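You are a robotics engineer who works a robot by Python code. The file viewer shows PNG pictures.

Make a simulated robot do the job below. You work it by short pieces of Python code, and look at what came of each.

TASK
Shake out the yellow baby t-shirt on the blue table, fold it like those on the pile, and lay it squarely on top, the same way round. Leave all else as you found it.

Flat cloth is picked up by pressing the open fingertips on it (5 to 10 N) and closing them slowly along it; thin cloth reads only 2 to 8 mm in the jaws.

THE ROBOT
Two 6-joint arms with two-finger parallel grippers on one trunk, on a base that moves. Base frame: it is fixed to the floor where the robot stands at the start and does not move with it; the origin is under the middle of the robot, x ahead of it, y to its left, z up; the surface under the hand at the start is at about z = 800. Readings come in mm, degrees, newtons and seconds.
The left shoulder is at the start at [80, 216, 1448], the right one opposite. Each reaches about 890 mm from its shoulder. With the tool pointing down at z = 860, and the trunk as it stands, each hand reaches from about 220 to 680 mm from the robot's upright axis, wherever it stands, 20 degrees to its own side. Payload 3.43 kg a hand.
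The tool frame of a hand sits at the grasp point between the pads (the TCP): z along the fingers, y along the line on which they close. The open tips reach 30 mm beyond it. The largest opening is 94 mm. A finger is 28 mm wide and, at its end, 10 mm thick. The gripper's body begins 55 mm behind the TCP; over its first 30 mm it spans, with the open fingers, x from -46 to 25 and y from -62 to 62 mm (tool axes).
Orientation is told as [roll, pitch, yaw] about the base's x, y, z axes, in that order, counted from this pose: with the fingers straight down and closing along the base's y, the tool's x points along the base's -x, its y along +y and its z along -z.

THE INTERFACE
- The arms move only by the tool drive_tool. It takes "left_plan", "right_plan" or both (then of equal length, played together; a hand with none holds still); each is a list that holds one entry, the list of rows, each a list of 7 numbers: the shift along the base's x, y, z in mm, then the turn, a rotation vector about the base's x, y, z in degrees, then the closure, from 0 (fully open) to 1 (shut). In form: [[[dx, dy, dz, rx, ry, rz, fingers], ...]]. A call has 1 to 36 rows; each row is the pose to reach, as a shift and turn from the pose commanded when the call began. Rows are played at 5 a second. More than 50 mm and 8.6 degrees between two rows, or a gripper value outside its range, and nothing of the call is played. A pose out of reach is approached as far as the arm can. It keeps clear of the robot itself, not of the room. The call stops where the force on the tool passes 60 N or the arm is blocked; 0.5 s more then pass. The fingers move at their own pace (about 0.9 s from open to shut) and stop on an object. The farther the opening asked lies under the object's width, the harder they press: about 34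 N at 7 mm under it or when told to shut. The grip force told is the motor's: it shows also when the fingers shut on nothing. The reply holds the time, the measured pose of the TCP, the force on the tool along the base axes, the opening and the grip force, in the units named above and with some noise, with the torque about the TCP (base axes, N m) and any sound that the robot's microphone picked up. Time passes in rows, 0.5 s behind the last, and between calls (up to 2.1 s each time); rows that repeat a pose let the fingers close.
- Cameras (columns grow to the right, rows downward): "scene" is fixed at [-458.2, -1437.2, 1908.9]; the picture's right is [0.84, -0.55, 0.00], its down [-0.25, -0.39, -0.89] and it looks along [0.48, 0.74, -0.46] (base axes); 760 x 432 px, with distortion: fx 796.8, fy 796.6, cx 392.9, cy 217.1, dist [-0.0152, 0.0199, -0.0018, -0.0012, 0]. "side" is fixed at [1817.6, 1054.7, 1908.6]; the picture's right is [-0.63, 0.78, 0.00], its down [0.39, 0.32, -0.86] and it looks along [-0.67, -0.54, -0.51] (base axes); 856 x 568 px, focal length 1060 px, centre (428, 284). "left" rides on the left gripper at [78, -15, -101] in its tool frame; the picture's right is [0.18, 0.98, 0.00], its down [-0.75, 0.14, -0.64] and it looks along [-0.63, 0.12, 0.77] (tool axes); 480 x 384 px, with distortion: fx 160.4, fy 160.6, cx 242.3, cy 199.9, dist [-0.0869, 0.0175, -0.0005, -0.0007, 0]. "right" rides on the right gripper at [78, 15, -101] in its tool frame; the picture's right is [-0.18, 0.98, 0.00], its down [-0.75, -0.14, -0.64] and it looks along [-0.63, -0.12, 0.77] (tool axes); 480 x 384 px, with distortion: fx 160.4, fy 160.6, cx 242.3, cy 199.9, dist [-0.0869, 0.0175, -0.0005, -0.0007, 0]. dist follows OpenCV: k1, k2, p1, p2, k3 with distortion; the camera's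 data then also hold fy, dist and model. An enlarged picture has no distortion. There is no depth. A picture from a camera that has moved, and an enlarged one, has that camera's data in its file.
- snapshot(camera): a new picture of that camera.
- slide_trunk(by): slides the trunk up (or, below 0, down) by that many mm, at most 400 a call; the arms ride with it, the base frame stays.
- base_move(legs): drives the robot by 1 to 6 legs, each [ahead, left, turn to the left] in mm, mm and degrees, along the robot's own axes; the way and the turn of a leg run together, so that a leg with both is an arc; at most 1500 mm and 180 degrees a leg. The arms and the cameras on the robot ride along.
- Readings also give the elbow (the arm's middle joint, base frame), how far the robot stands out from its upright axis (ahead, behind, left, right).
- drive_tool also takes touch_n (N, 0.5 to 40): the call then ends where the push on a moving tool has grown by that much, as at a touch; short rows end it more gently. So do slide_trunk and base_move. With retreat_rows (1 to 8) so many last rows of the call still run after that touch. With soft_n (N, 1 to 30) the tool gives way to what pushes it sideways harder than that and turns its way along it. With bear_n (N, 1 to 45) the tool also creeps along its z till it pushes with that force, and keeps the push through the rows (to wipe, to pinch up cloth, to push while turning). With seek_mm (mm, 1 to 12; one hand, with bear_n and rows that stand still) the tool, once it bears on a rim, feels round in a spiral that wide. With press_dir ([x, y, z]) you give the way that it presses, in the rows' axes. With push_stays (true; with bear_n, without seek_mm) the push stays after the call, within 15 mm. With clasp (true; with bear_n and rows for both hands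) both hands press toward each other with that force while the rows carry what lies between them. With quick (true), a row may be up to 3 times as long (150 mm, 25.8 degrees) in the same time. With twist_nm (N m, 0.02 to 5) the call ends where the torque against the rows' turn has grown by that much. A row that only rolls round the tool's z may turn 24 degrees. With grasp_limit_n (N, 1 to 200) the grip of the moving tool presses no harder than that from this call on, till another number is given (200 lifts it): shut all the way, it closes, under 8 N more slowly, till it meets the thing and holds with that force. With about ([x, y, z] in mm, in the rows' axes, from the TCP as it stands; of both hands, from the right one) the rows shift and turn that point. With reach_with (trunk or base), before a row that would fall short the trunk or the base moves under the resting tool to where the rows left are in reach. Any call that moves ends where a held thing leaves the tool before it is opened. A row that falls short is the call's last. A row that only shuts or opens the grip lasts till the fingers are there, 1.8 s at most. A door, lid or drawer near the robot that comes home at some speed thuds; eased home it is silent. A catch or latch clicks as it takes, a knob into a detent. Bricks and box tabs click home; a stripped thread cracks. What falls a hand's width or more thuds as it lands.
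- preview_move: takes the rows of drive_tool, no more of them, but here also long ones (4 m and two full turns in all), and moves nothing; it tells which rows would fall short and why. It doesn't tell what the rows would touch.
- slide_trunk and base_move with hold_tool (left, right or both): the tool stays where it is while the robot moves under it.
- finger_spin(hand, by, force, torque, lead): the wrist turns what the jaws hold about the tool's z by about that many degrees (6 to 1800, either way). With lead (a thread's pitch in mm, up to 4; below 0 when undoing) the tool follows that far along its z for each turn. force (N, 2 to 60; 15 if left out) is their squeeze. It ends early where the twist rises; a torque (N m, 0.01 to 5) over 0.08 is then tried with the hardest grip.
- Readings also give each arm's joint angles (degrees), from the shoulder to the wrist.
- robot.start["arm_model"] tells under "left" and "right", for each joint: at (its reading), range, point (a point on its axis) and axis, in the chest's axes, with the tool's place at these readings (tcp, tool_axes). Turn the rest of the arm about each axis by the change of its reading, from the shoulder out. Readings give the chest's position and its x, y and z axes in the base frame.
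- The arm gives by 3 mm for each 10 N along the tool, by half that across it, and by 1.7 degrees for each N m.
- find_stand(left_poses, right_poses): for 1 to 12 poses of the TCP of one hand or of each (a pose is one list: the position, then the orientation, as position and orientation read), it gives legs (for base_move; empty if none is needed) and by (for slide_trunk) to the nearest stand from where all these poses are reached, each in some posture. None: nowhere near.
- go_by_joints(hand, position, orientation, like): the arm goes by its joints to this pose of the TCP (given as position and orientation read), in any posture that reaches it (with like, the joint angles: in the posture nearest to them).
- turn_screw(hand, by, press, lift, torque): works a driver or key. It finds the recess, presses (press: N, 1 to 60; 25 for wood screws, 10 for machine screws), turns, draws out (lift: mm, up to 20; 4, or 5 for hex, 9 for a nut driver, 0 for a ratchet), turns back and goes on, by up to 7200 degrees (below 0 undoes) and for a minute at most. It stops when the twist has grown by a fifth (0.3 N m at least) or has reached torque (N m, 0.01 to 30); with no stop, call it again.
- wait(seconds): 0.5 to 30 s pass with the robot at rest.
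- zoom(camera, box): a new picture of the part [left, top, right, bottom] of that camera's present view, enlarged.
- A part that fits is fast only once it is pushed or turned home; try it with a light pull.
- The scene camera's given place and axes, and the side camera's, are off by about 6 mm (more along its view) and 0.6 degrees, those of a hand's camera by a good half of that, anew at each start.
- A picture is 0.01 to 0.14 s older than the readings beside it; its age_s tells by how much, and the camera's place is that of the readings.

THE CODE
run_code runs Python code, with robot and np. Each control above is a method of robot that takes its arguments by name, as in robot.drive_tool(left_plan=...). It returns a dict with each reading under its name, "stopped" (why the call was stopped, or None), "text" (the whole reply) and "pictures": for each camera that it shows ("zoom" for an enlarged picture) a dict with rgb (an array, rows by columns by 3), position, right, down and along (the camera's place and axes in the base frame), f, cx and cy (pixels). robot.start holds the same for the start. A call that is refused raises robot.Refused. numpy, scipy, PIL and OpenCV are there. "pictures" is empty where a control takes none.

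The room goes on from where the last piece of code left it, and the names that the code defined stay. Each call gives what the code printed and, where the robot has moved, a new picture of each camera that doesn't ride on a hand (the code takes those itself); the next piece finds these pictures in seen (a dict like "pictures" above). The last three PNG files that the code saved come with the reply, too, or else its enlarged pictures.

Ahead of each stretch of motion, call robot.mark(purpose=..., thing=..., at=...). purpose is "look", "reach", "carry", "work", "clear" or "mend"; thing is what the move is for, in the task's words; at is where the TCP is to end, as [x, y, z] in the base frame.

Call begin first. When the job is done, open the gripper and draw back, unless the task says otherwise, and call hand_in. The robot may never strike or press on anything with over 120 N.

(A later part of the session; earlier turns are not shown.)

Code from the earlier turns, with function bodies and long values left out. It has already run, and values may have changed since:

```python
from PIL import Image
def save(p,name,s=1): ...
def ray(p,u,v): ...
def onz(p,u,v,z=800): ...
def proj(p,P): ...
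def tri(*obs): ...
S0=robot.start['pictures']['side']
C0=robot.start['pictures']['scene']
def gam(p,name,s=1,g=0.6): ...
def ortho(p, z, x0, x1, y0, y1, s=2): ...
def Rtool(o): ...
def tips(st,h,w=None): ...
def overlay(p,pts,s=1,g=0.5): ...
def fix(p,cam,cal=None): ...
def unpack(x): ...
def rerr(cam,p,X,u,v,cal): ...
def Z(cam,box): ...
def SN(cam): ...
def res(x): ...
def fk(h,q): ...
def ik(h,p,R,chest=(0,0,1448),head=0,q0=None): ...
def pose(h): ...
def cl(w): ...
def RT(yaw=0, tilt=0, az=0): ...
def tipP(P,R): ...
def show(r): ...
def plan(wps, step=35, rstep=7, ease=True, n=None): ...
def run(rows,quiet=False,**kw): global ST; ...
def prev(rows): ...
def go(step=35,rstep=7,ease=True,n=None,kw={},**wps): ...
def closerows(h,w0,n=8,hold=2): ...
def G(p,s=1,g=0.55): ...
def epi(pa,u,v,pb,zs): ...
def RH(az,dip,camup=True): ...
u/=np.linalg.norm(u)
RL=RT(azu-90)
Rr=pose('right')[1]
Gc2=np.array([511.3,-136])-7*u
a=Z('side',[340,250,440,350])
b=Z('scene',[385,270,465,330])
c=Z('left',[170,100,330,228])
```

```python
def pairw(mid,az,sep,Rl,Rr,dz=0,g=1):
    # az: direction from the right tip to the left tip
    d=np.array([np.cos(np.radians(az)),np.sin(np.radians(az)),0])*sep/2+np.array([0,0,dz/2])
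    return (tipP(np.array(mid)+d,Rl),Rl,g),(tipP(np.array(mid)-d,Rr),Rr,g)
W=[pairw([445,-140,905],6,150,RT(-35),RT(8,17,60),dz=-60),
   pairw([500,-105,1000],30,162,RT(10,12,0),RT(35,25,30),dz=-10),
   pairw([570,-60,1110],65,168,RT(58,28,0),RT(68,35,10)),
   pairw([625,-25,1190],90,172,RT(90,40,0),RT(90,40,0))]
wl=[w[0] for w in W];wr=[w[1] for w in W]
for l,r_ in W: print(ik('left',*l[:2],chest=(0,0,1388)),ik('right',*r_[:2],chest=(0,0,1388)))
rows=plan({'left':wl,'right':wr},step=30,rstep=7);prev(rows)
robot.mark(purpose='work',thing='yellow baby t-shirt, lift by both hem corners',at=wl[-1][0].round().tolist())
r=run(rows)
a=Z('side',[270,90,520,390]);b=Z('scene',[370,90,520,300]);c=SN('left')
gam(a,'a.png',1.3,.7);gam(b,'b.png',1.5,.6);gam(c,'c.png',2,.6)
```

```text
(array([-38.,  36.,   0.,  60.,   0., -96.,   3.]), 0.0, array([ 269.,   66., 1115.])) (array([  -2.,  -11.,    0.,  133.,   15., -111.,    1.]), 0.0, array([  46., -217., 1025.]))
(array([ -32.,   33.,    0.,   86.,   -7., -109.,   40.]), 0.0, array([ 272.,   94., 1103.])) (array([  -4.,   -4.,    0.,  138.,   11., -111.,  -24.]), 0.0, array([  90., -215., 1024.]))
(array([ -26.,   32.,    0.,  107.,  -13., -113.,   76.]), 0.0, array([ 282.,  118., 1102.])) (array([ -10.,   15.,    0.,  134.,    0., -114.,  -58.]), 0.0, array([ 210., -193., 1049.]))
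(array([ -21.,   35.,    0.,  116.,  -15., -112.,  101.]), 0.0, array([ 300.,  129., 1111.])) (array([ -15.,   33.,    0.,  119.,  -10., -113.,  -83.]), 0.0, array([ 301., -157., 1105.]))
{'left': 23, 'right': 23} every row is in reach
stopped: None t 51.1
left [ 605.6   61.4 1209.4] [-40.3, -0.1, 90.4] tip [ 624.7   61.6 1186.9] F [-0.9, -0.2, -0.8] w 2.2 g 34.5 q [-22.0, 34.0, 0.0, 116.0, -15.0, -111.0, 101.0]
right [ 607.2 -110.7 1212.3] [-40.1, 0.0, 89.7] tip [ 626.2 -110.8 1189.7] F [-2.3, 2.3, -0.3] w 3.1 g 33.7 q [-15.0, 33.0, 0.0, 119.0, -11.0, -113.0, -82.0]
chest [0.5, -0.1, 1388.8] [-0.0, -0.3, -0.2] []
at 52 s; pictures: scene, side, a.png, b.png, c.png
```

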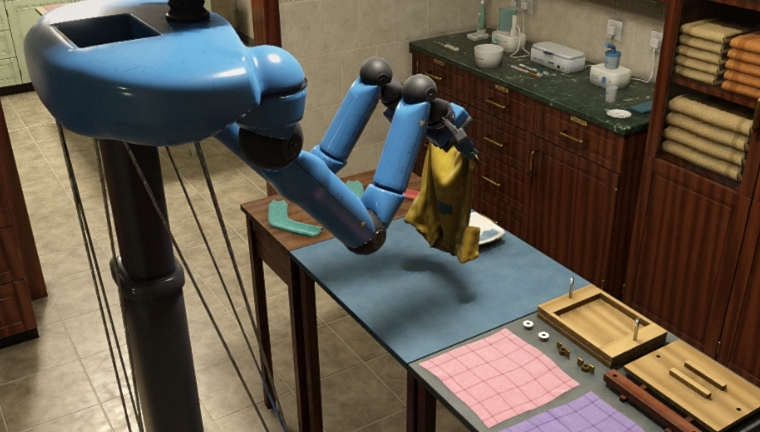

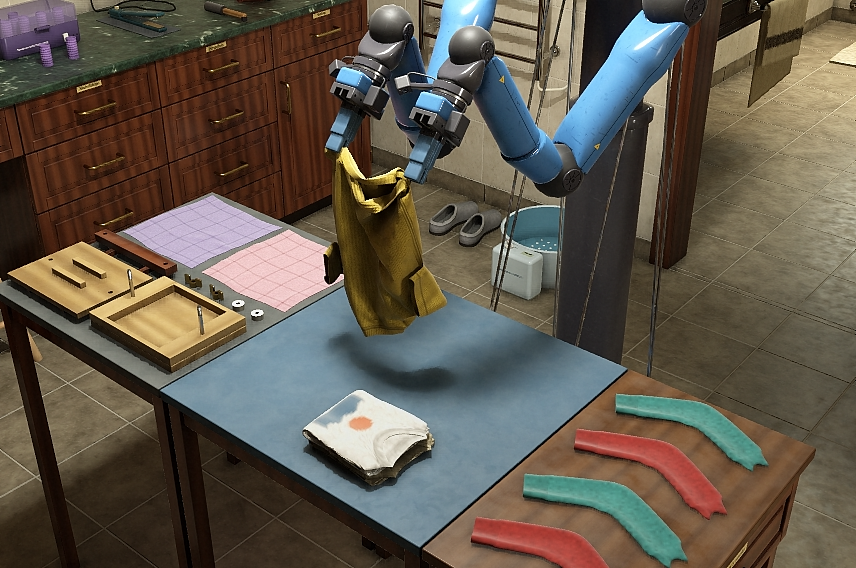

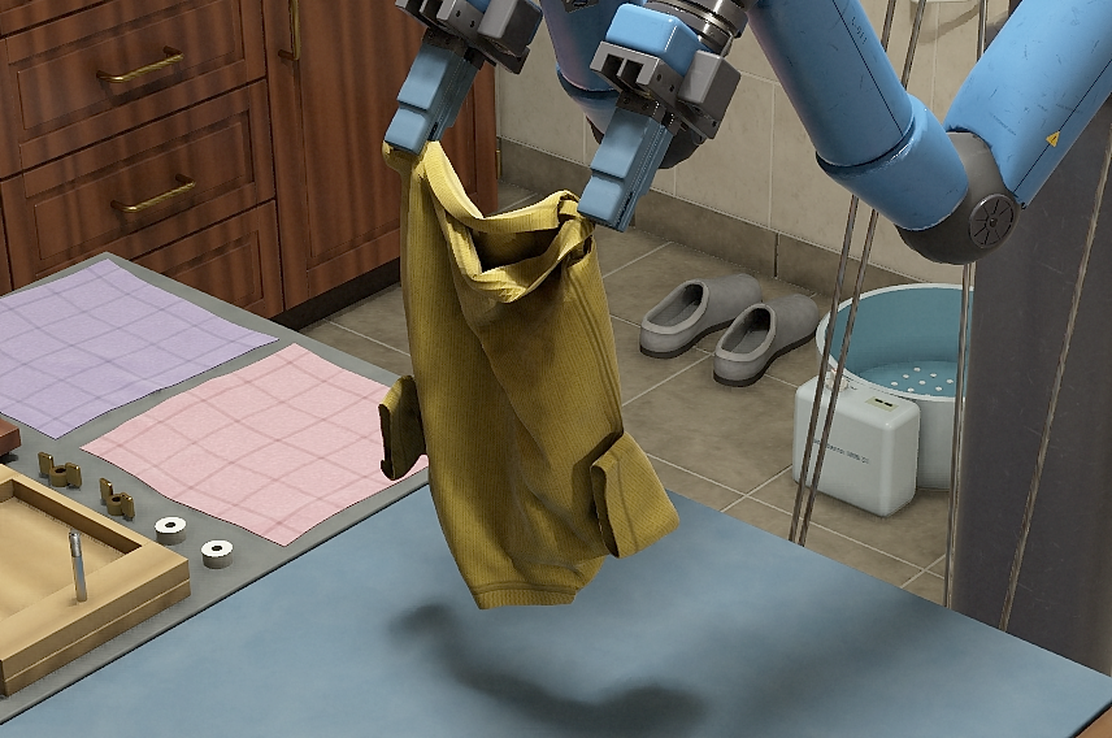

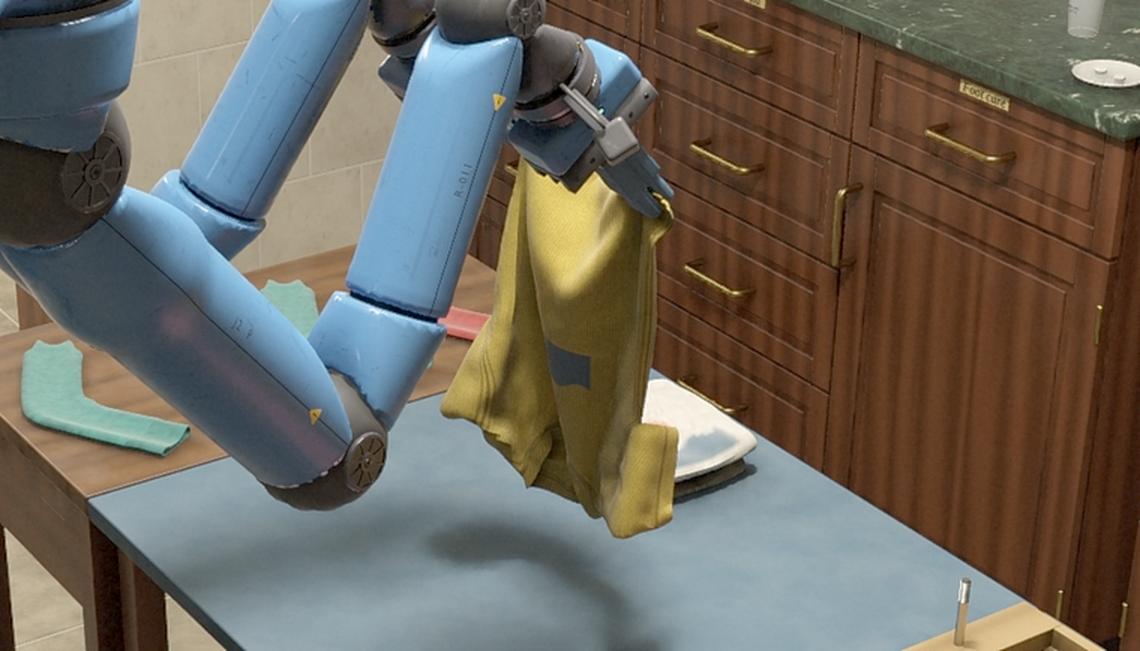

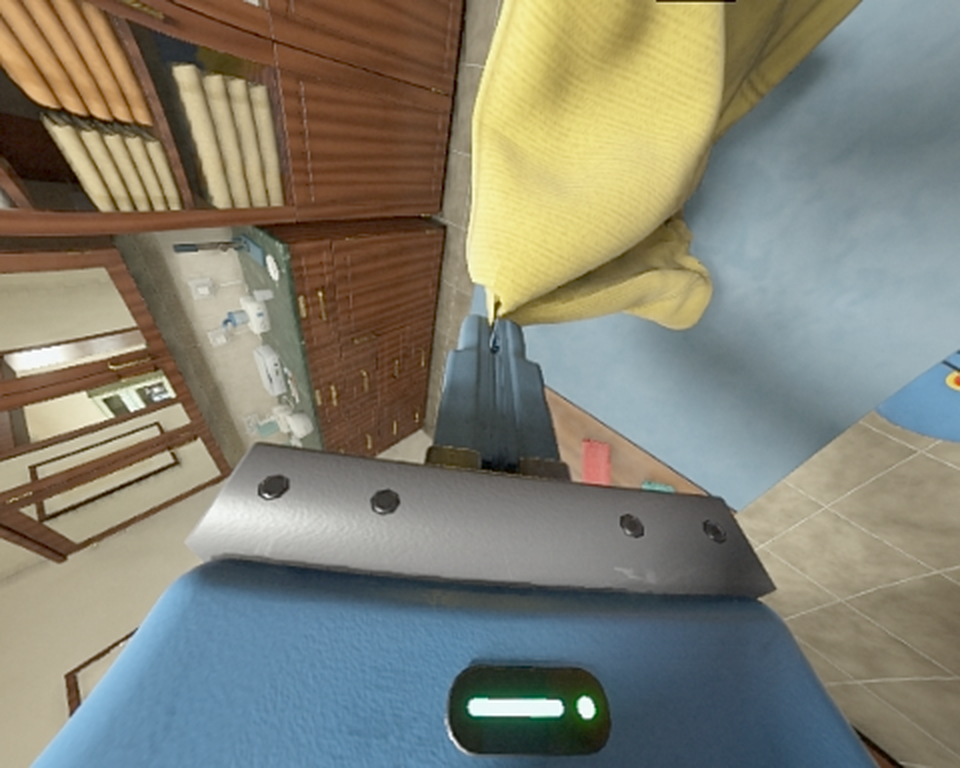

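```python
a=Z('side',[318,132,438,222]);b=Z('left',[200,110,300,190]);c=Z('side',[385,155,435,200])
gam(a,'a.png',1.3,.55);gam(b,'b.png',2,.8);gam(c,'c.png',1.1,.55)
print(proj(a,[[626,-110.8,1189.7],[624.7,61.6,1187]])*1.3)
```

```text
[[198.16534477 168.18314582]
 [843.90366566 401.20016762]]
at 53 s; pictures: a.png, b.png, c.png
```

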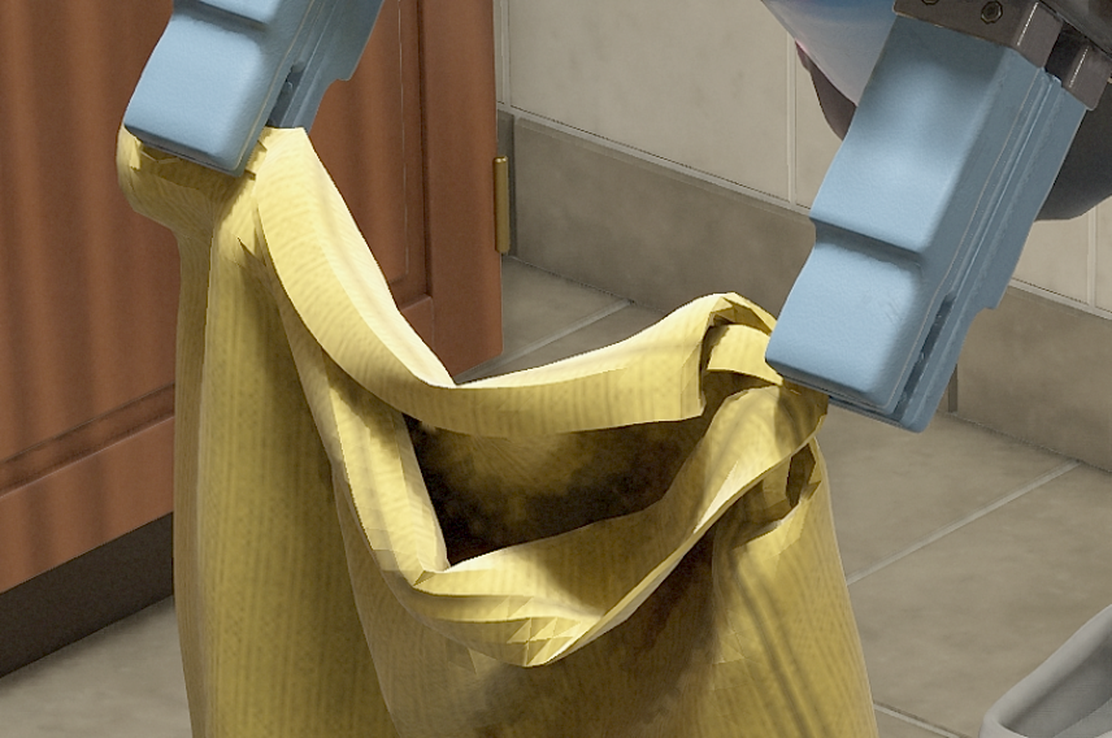

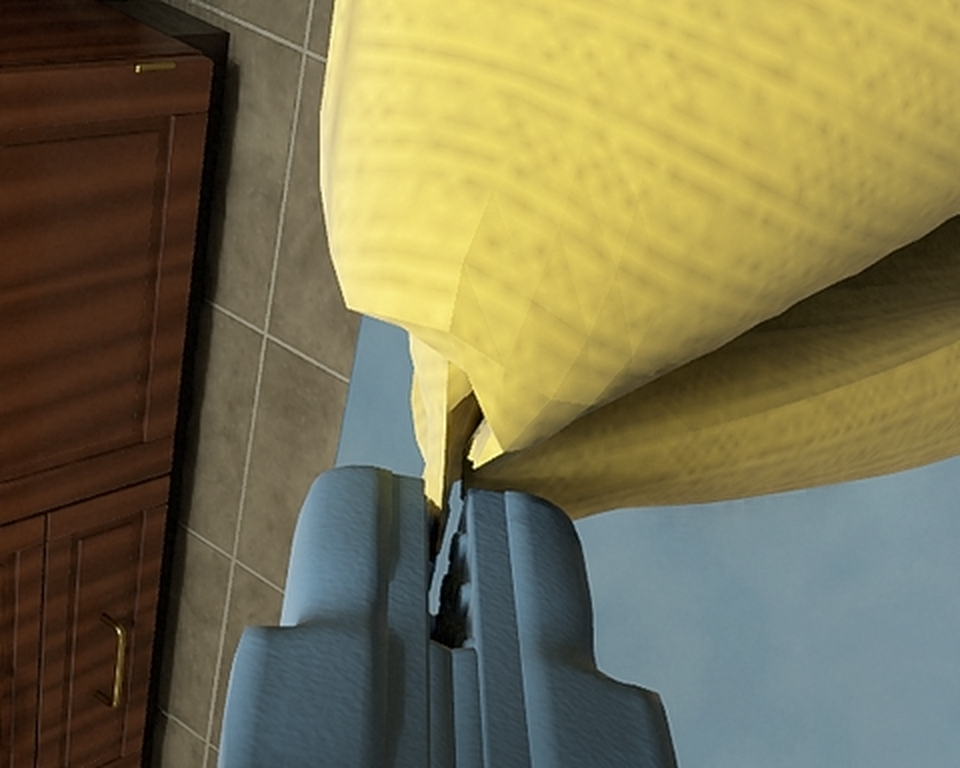

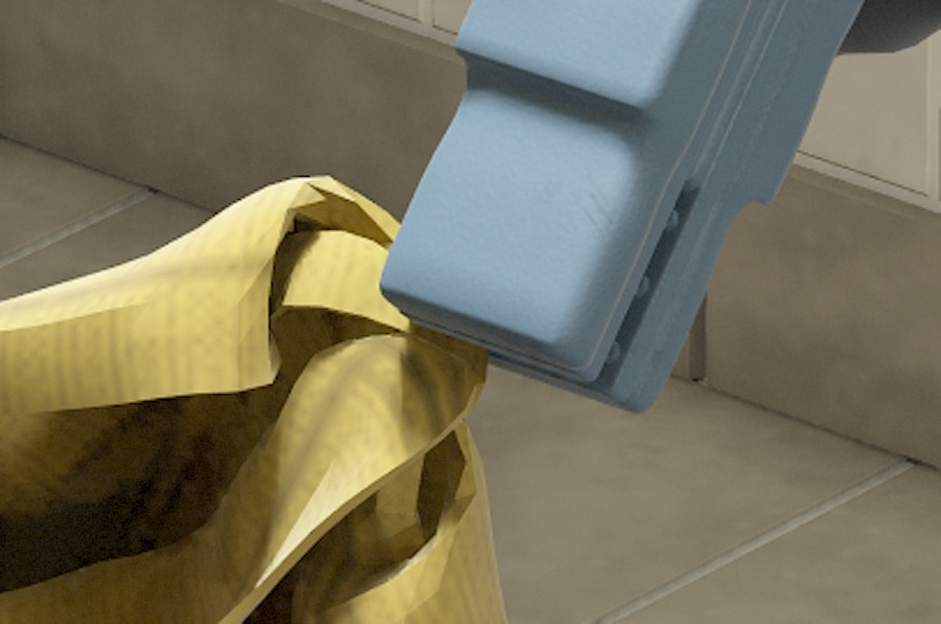

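```python
RS=RT(90,40,0)
l,r_=pairw([625,-25,1190],90,208,RS,RS)
robot.mark(purpose='work',thing='yellow baby t-shirt, spread the hem',at=l[0].round().tolist())
r=go(left=[l],right=[r_],n=4)
a=Z('side',[310,125,450,225]);b=Z('side',[290,120,500,360]);c=Z('scene',[380,120,510,290])
gam(a,'a.png',1.3,.55);gam(b,'b.png',1.3,.6);gam(c,'c.png',1.5,.55)
```

```text
stopped: None t 54.5
left [ 606.    79.2 1212.2] [-39.8, -0.4, 89.7] tip [ 624.9   79.3 1189.5] F [-1.7, -0.9, -0.2] w 2.2 g 34.2 q [-19.0, 34.0, 0.0, 118.0, -13.0, -113.0, 99.0]
right [ 605.7 -129.2 1212.6] [-40.0, -0.2, 90.1] tip [ 624.7 -129.1 1190. ] F [-0.7, 3.5, 0.8] w 3.1 g 34.3 q [-12.0, 33.0, 0.0, 121.0, -8.0, -114.0, -84.0]
chest [0.4, -0.1, 1388.8] [-0.0, -0.3, -0.2] []
at 55 s; pictures: scene, side, a.png, b.png, c.png
```

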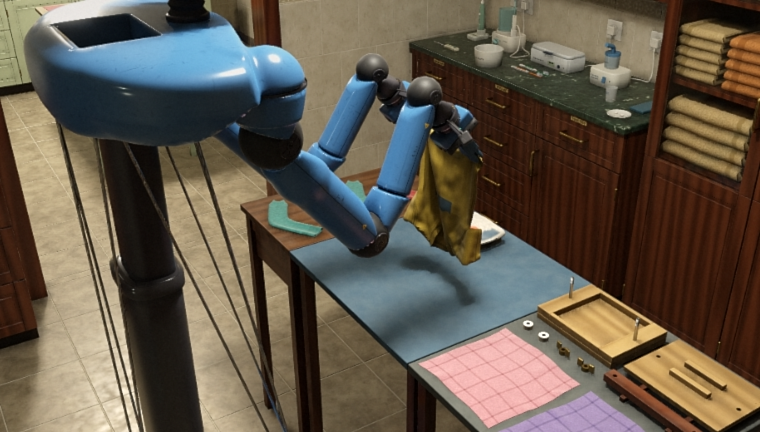

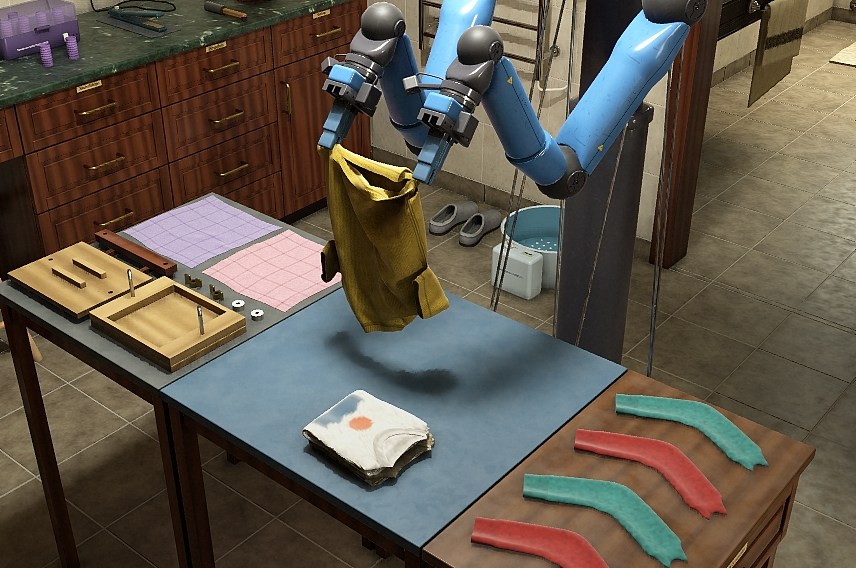

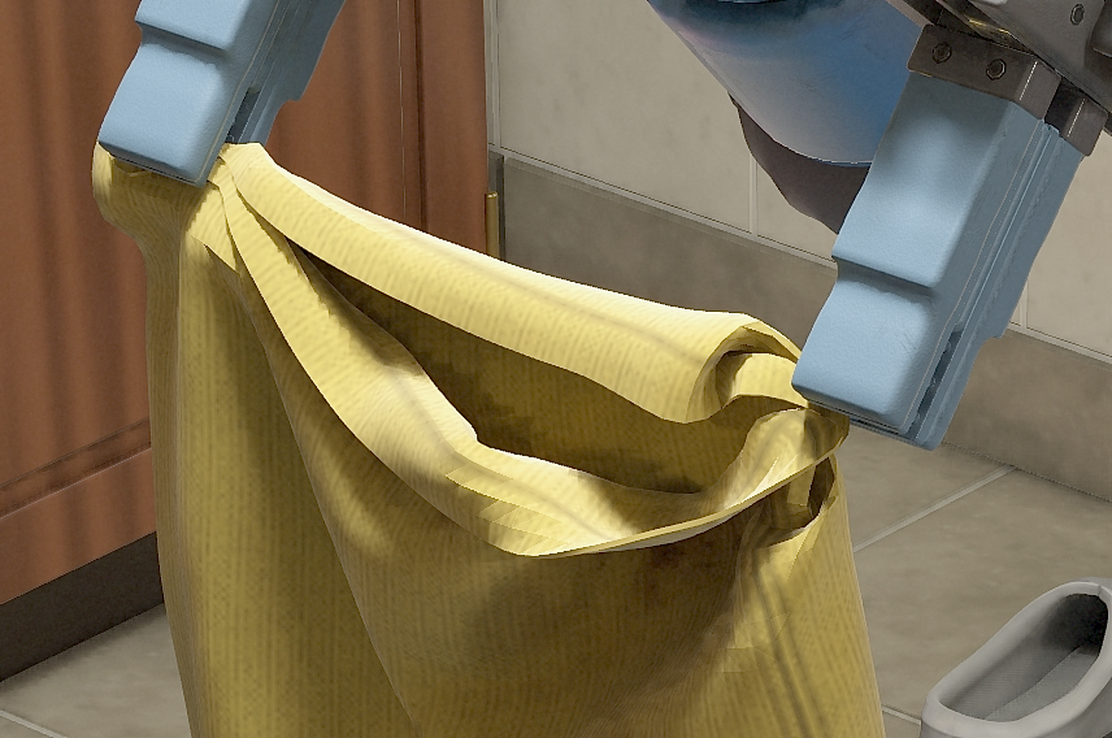

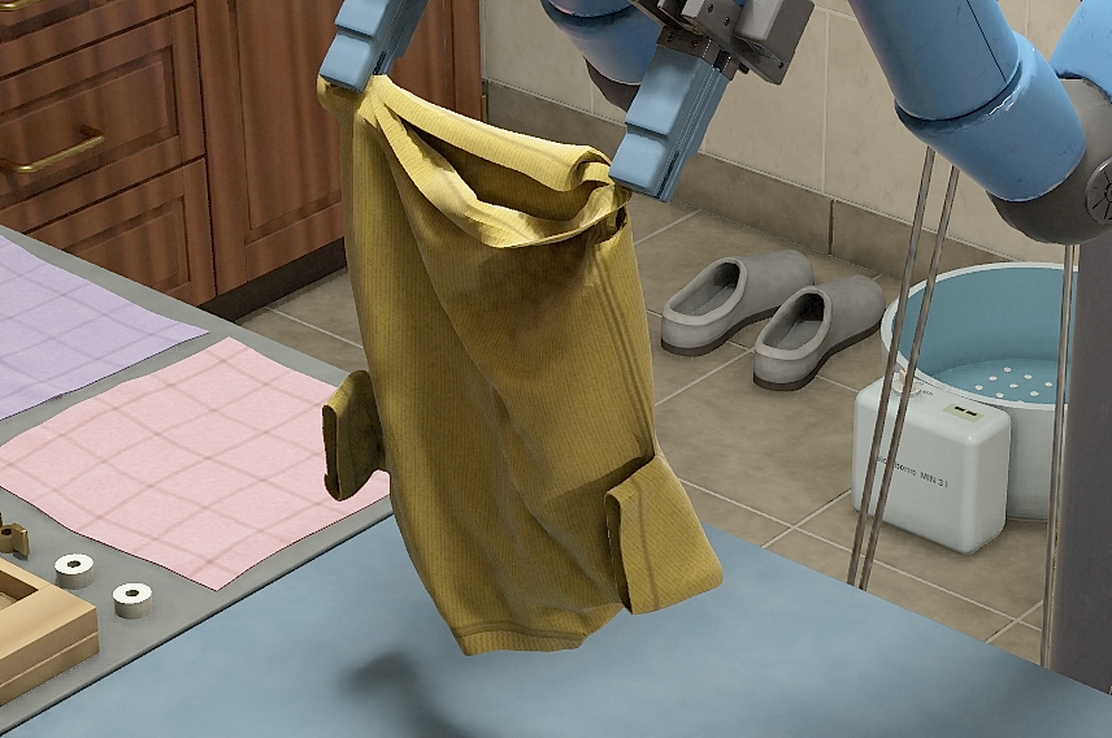

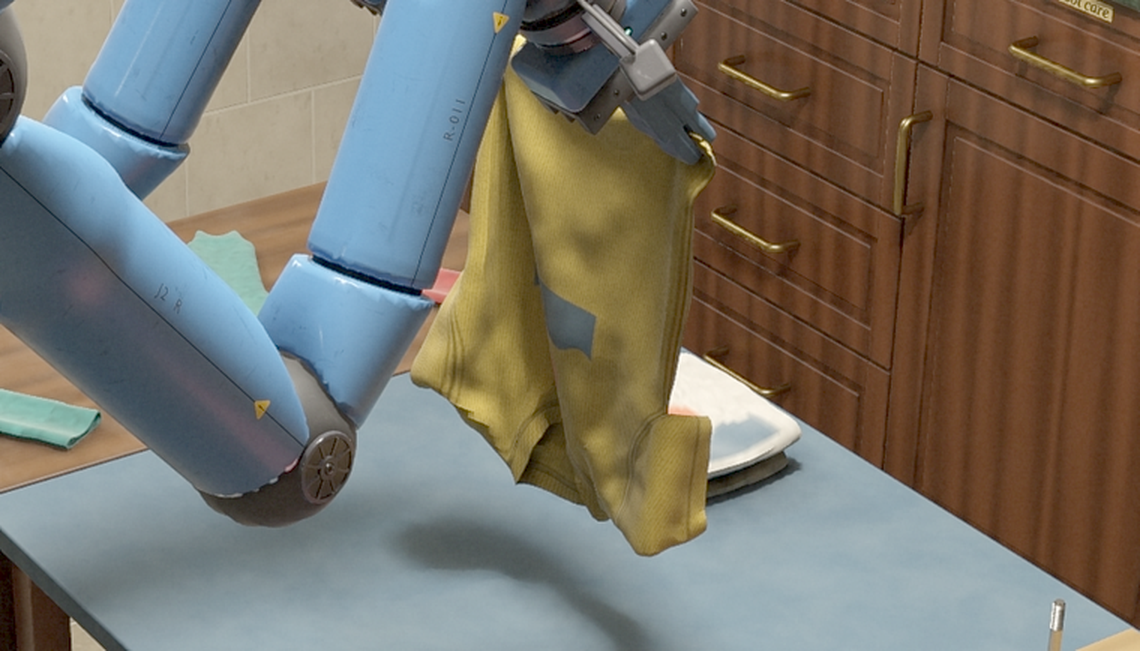

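```python
l,r_=pairw([627,-25,1190],90,228,RS,RS)
r=go(left=[l],right=[r_],n=3)
a=Z('side',[310,125,450,225]);b=Z('side',[290,120,500,360]);c=Z('left',[170,40,370,200])
gam(a,'a.png',1.3,.55);gam(b,'b.png',1.3,.6);gam(c,'c.png',2,.9)
```

```text
stopped: None t 56.2
left [ 608.5   88.7 1212.8] [-39.9, 0.2, 90.2] tip [ 627.4   88.7 1190.2] F [-2.1, -0.7, -1.0] w 2.0 g 34.2 q [-18.0, 34.0, 0.0, 118.0, -12.0, -112.0, 99.0]
right [ 607.4 -139.5 1212.5] [-40.0, -0.1, 90.1] tip [ 626.4 -139.4 1189.9] F [-0.1, 1.7, 0.9] w 3.1 g 34.4 q [-11.0, 32.0, 0.0, 121.0, -7.0, -113.0, -85.0]
chest [0.4, -0.1, 1388.8] [-0.0, -0.3, -0.2] []
at 57 s; pictures: scene, side, a.png, b.png, c.png
```

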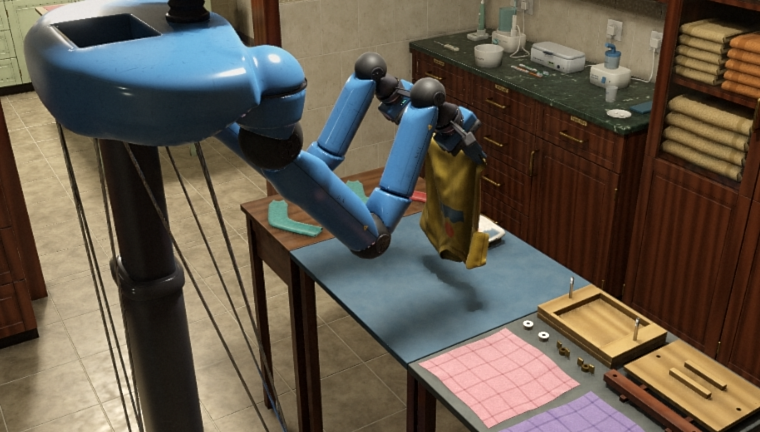

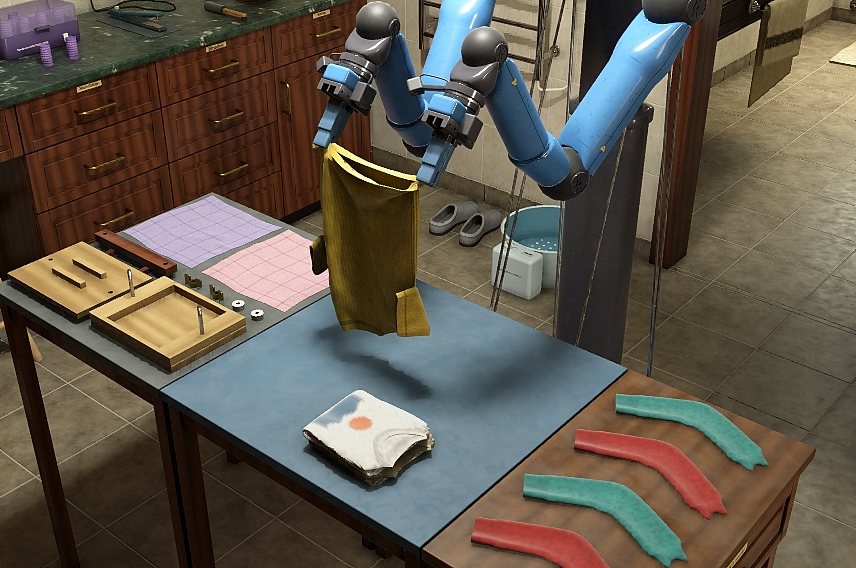

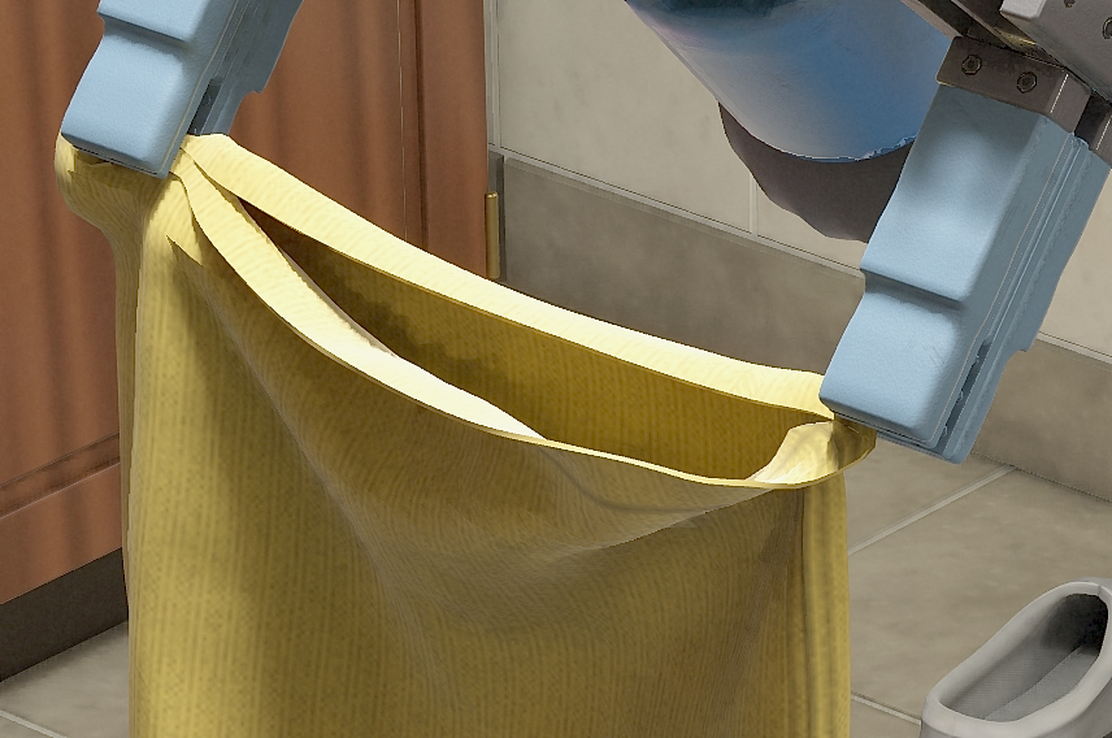

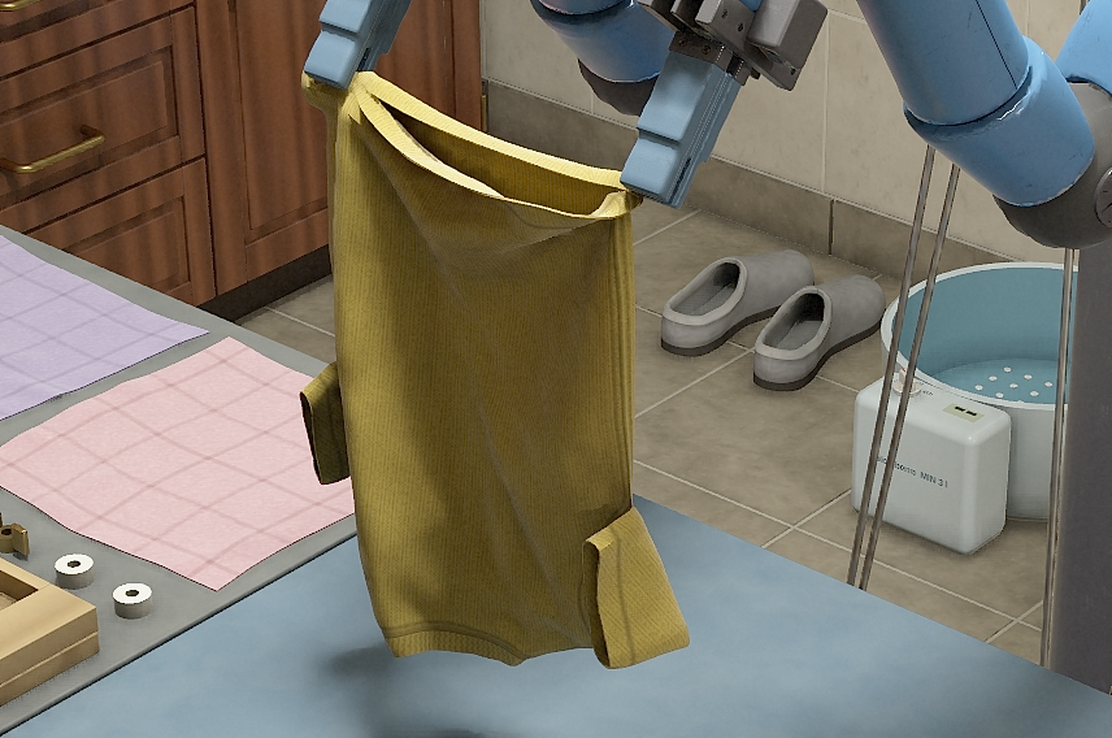

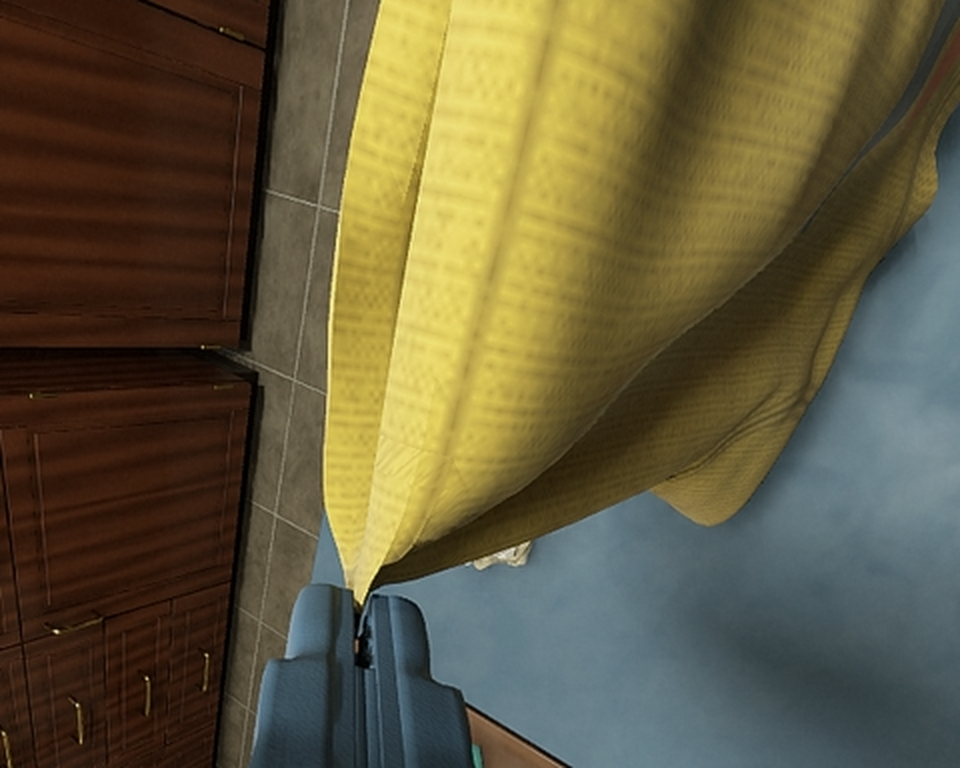

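```python
sh=[(12,-25),(30,8),(8,-28),(30,8),(10,-25),(22,-5),(25,-5),(25,-5)]
rl=np.array([[dx,1,dz,0,0,0,1] for dx,dz in sh],float);rr=rl*np.array([1,-1,1,1,1,1,1])
prev({'left':rl,'right':rr})
robot.mark(purpose='work',thing='yellow baby t-shirt, shake out',at=(pose('left')[0]+[25,1,-5]).round().tolist())
r=run({'left':rl,'right':rr},quick=True)
a=Z('side',[300,125,450,225]);b=Z('side',[280,120,500,370]);c=Z('scene',[390,120,520,295])
gam(a,'a.png',1.3,.55);gam(b,'b.png',1.3,.6);gam(c,'c.png',1.5,.55)
```

```text
{'left': 8, 'right': 8} every row is in reach
stopped: None t 61.7
left [ 633.3   89.8 1207.8] [-39.9, 0.2, 90.2] tip [ 652.2   89.8 1185.2] F [-1.4, 0.6, -0.2] w 2.0 g 34.5 q [-17.0, 36.0, 0.0, 113.0, -11.0, -109.0, 100.0]
right [ 633.2 -140.3 1207.3] [-39.9, 0.2, 90.1] tip [ 652.1 -140.3 1184.7] F [-0.9, 1.2, -0.4] w 3.1 g 34.0 q [-10.0, 34.0, 0.0, 115.0, -7.0, -110.0, -85.0]
chest [0.9, 0.0, 1388.8] [-0.0, -0.3, -0.2] []
at 62 s; pictures: scene, side, a.png, b.png, c.png
```

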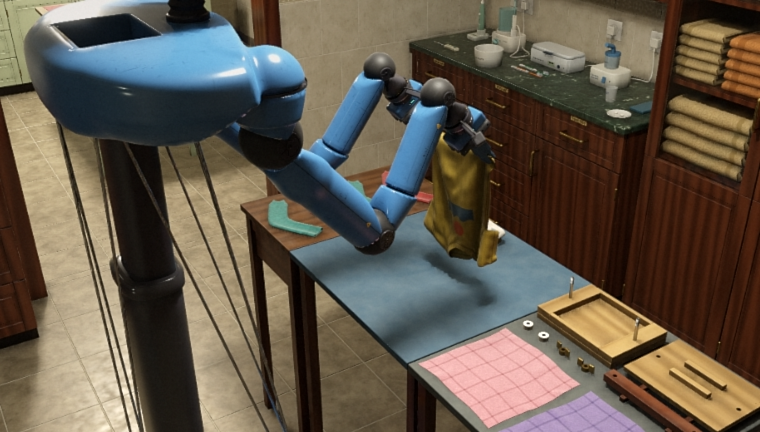

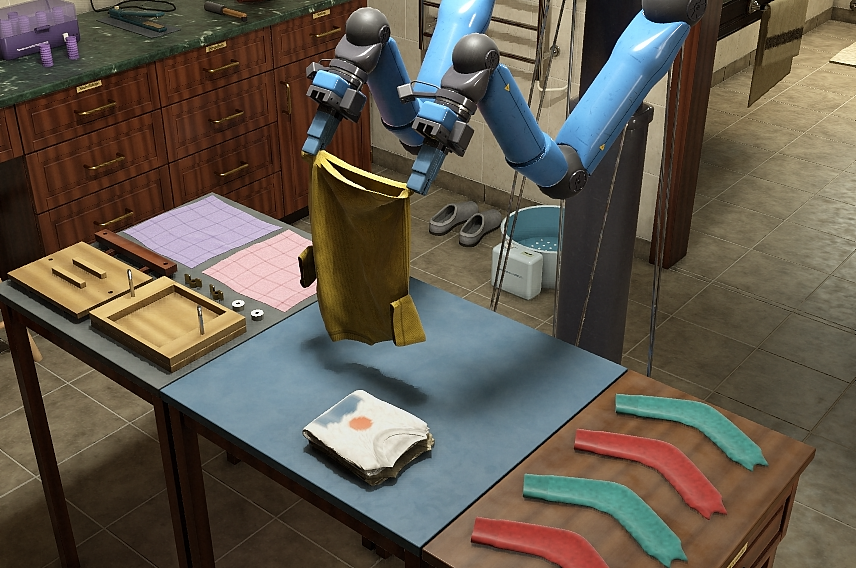

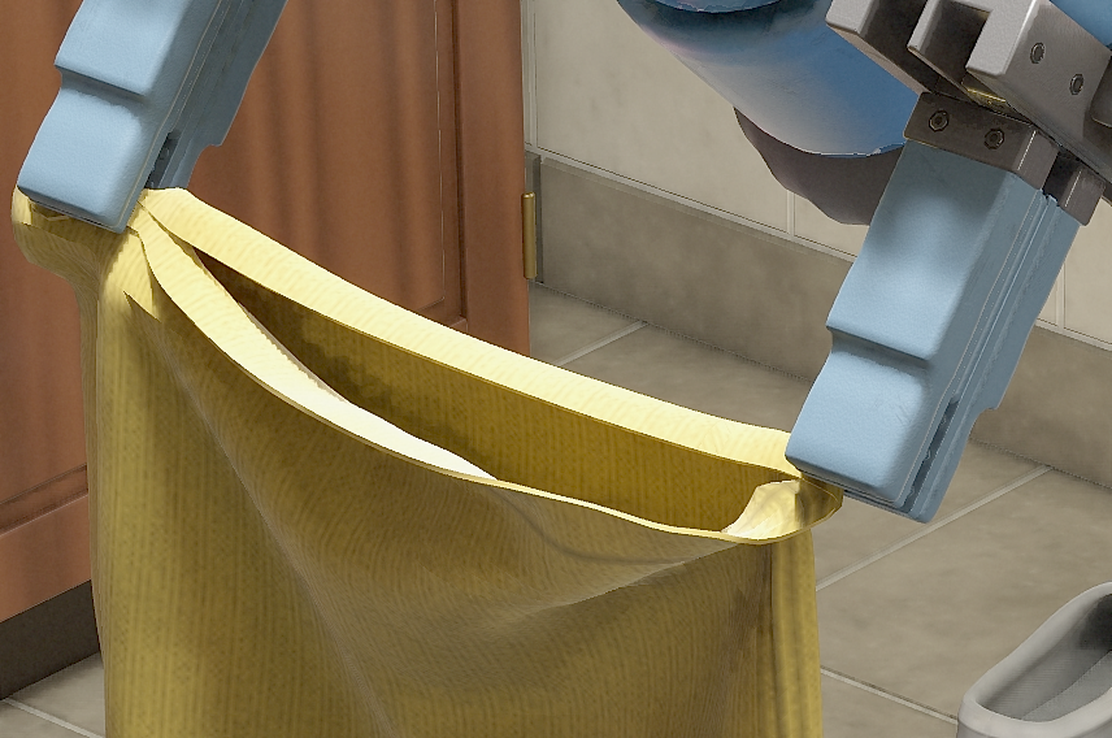

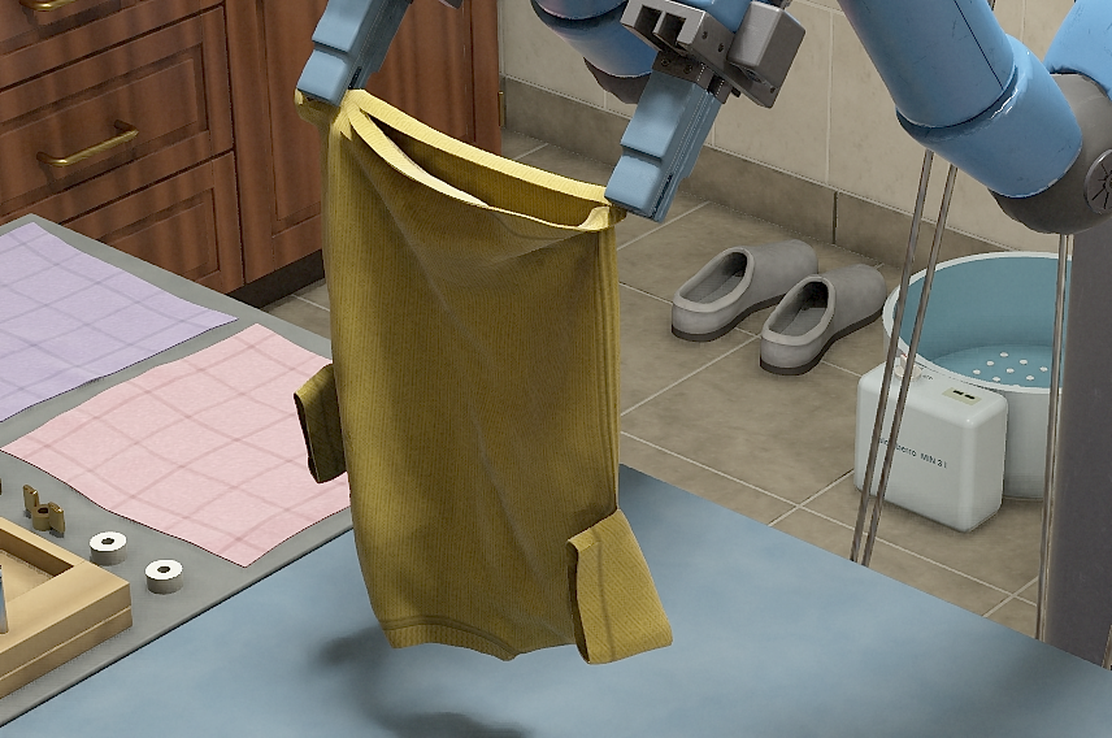

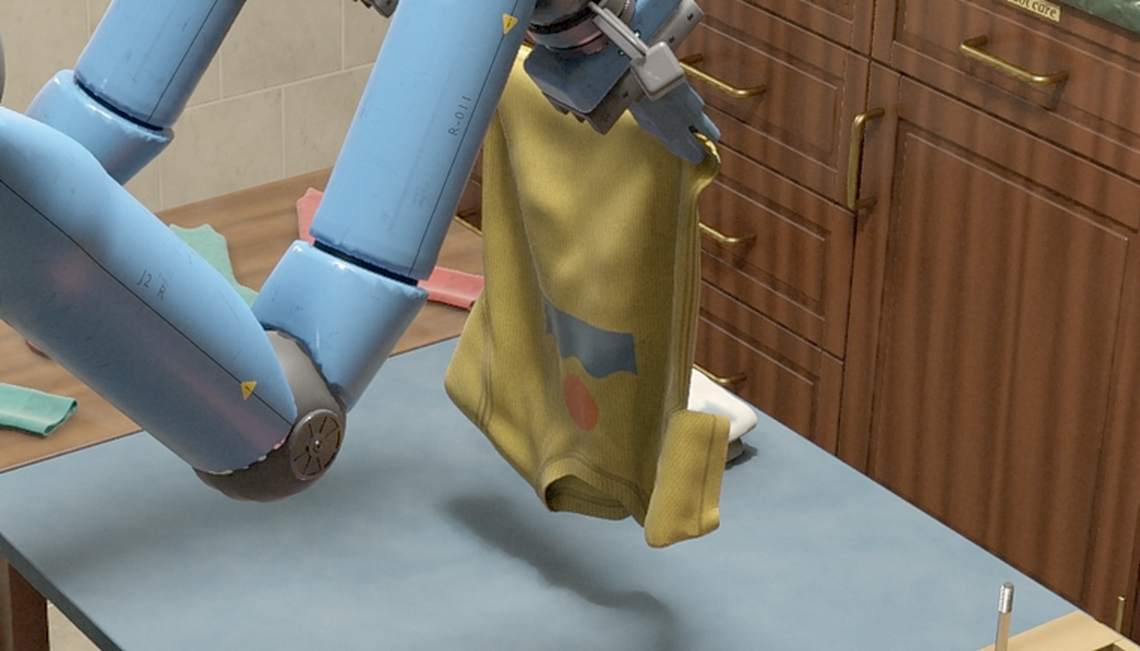

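```python
print('collar L',tri((b,510/1.3,660/1.3),(c,550/1.5,510/1.5)))
print('collar R',tri((b,395/1.3,645/1.3),(c,630/1.5,517/1.5)))
print('shoulder L',tri((b,672/1.3,643/1.3),(c,445/1.5,385/1.5)))
print('slv R top tip',tri((b,320/1.3,482/1.3),(c,718/1.5,527/1.5)))
print('slv R under tip',tri((b,296/1.3,392/1.3),(c,728/1.5,418/1.5)))
print('armpit L',tri((b,618/1.3,510/1.3),(c,482/1.5,290/1.5)))
for z in (860,880,900,920):print(z,onz(b,590/1.3,662/1.3,z).round())
CH=(0,0,1388)
for P,t in (([735,-40,1140],22),([560,-40,975],25),([380,-40,814],25)):
    R=RT(90,t,0);l,r_=pairw(P,90,230,R,R);print(ik('left',*l[:2],chest=CH),ik('right',*r_[:2],chest=CH))
```

```text
collar L (array([651.4,  -7.5, 858. ]), [0.6, 0.6])
collar R (array([687.4, -60.9, 865.9]), [6.2, 6.2])
shoulder L (array([638.9, 106.7, 911. ]), [0.5, 0.5])
slv R top tip (array([ 655.4, -169.3,  923.6]), [6.8, 6.8])
slv R under tip (array([ 670.2, -162.7,  996.5]), [1.9, 1.9])
armpit L (array([650.5,  77.8, 995.6]), [0.7, 0.7])
860 [625.  33. 860.]
880 [648.  53. 880.]
900 [671.  72. 900.]
920 [694.  92. 920.]
(array([ -14.,   52.,    0.,   75.,   -5., -106.,  101.]), 0.0, array([ 380.,  141., 1195.])) (array([  -6.,   50.,    0.,   79.,   -2., -108.,  -85.]), 0.0, array([ 380., -184., 1184.]))
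(array([ -20.,   13.,    0.,  110.,   -9., -100.,  107.]), 0.0, array([ 193.,  174., 1044.])) (array([  -9.,   11.,    0.,  114.,   -4., -100.,  -82.]), 0.0, array([ 181., -199., 1039.]))
(array([-35., -18.,   0., 113., -14., -75., 126.]), 0.0, array([  19.,  258., 1031.])) (array([-17., -23.,   0., 117.,  -7., -70., -72.]), 0.0, array([ -25., -247., 1041.]))
at 62 s; pictures: none, as the robot has not moved
```

```python
W=[pairw([715,-45,1172],90,230,RT(90,30,0),RT(90,30,0)),
   pairw([740,-50,1146],90,230,RT(90,24,0),RT(90,24,0)),
   pairw([705,-50,1105],90,231,RT(90,24,0),RT(90,24,0)),
   pairw([560,-50,965],90,232,RT(90,25,0),RT(90,25,0)),
   pairw([440,-50,852],90,232,RT(90,25,0),RT(90,25,0)),
   pairw([388,-50,815],90,232,RT(90,25,0),RT(90,25,0))]
wl=[w[0] for w in W];wr=[w[1] for w in W]
rows=plan({'left':wl,'right':wr},step=24,rstep=5);prev(rows)
robot.mark(purpose='work',thing='yellow baby t-shirt, lay flat, print down',at=wl[-1][0].round().tolist())
r=run(rows)
def top(z=806,x0=340,x1=790,y0=-280,y1=180,s=2):
    out=[]
    for cam in('side','scene'):
        p=S0 if cam=='side' else C0
        uv=proj(fix(p,cam),[[x,y,z] for x in(x0,x1) for y in(y0,y1)])
        lo=np.maximum(uv.min(0),0);hi=np.minimum(uv.max(0),[p['rgb'].shape[1],p['rgb'].shape[0]])
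        q=Z(cam,[lo[0],lo[1],hi[0],hi[1]]);out.append((q,ortho(q,z,x0,x1,y0,y1,s)))
    return out
(a,ia),(b,ib)=top()
gam(a,'a.png',1.3,.8);gam(b,'b.png',1.5,.8);Image.fromarray(ia).save('c.png')
```

```text
{'left': 26, 'right': 26} every row is in reach
stopped: None t 70.5
left [374.2  66.4 842.3] [-25.1, -0.1, 89.8] tip [386.7  66.4 815.6] F [-1.0, 0.0, 0.1] w 2.0 g 33.8 q [-36.0, -16.0, 0.0, 112.0, -15.0, -76.0, 127.0]
right [ 374.9 -165.6  842.4] [-24.9, 0.2, 89.8] tip [ 387.3 -165.7  815.6] F [-0.3, 2.2, 0.7] w 2.9 g 33.8 q [-14.0, -23.0, 0.0, 117.0, -6.0, -70.0, -75.0]
chest [0.4, -0.1, 1388.8] [-0.0, -0.3, -0.2] []
at 71 s; pictures: scene, side, a.png, b.png, c.png
```

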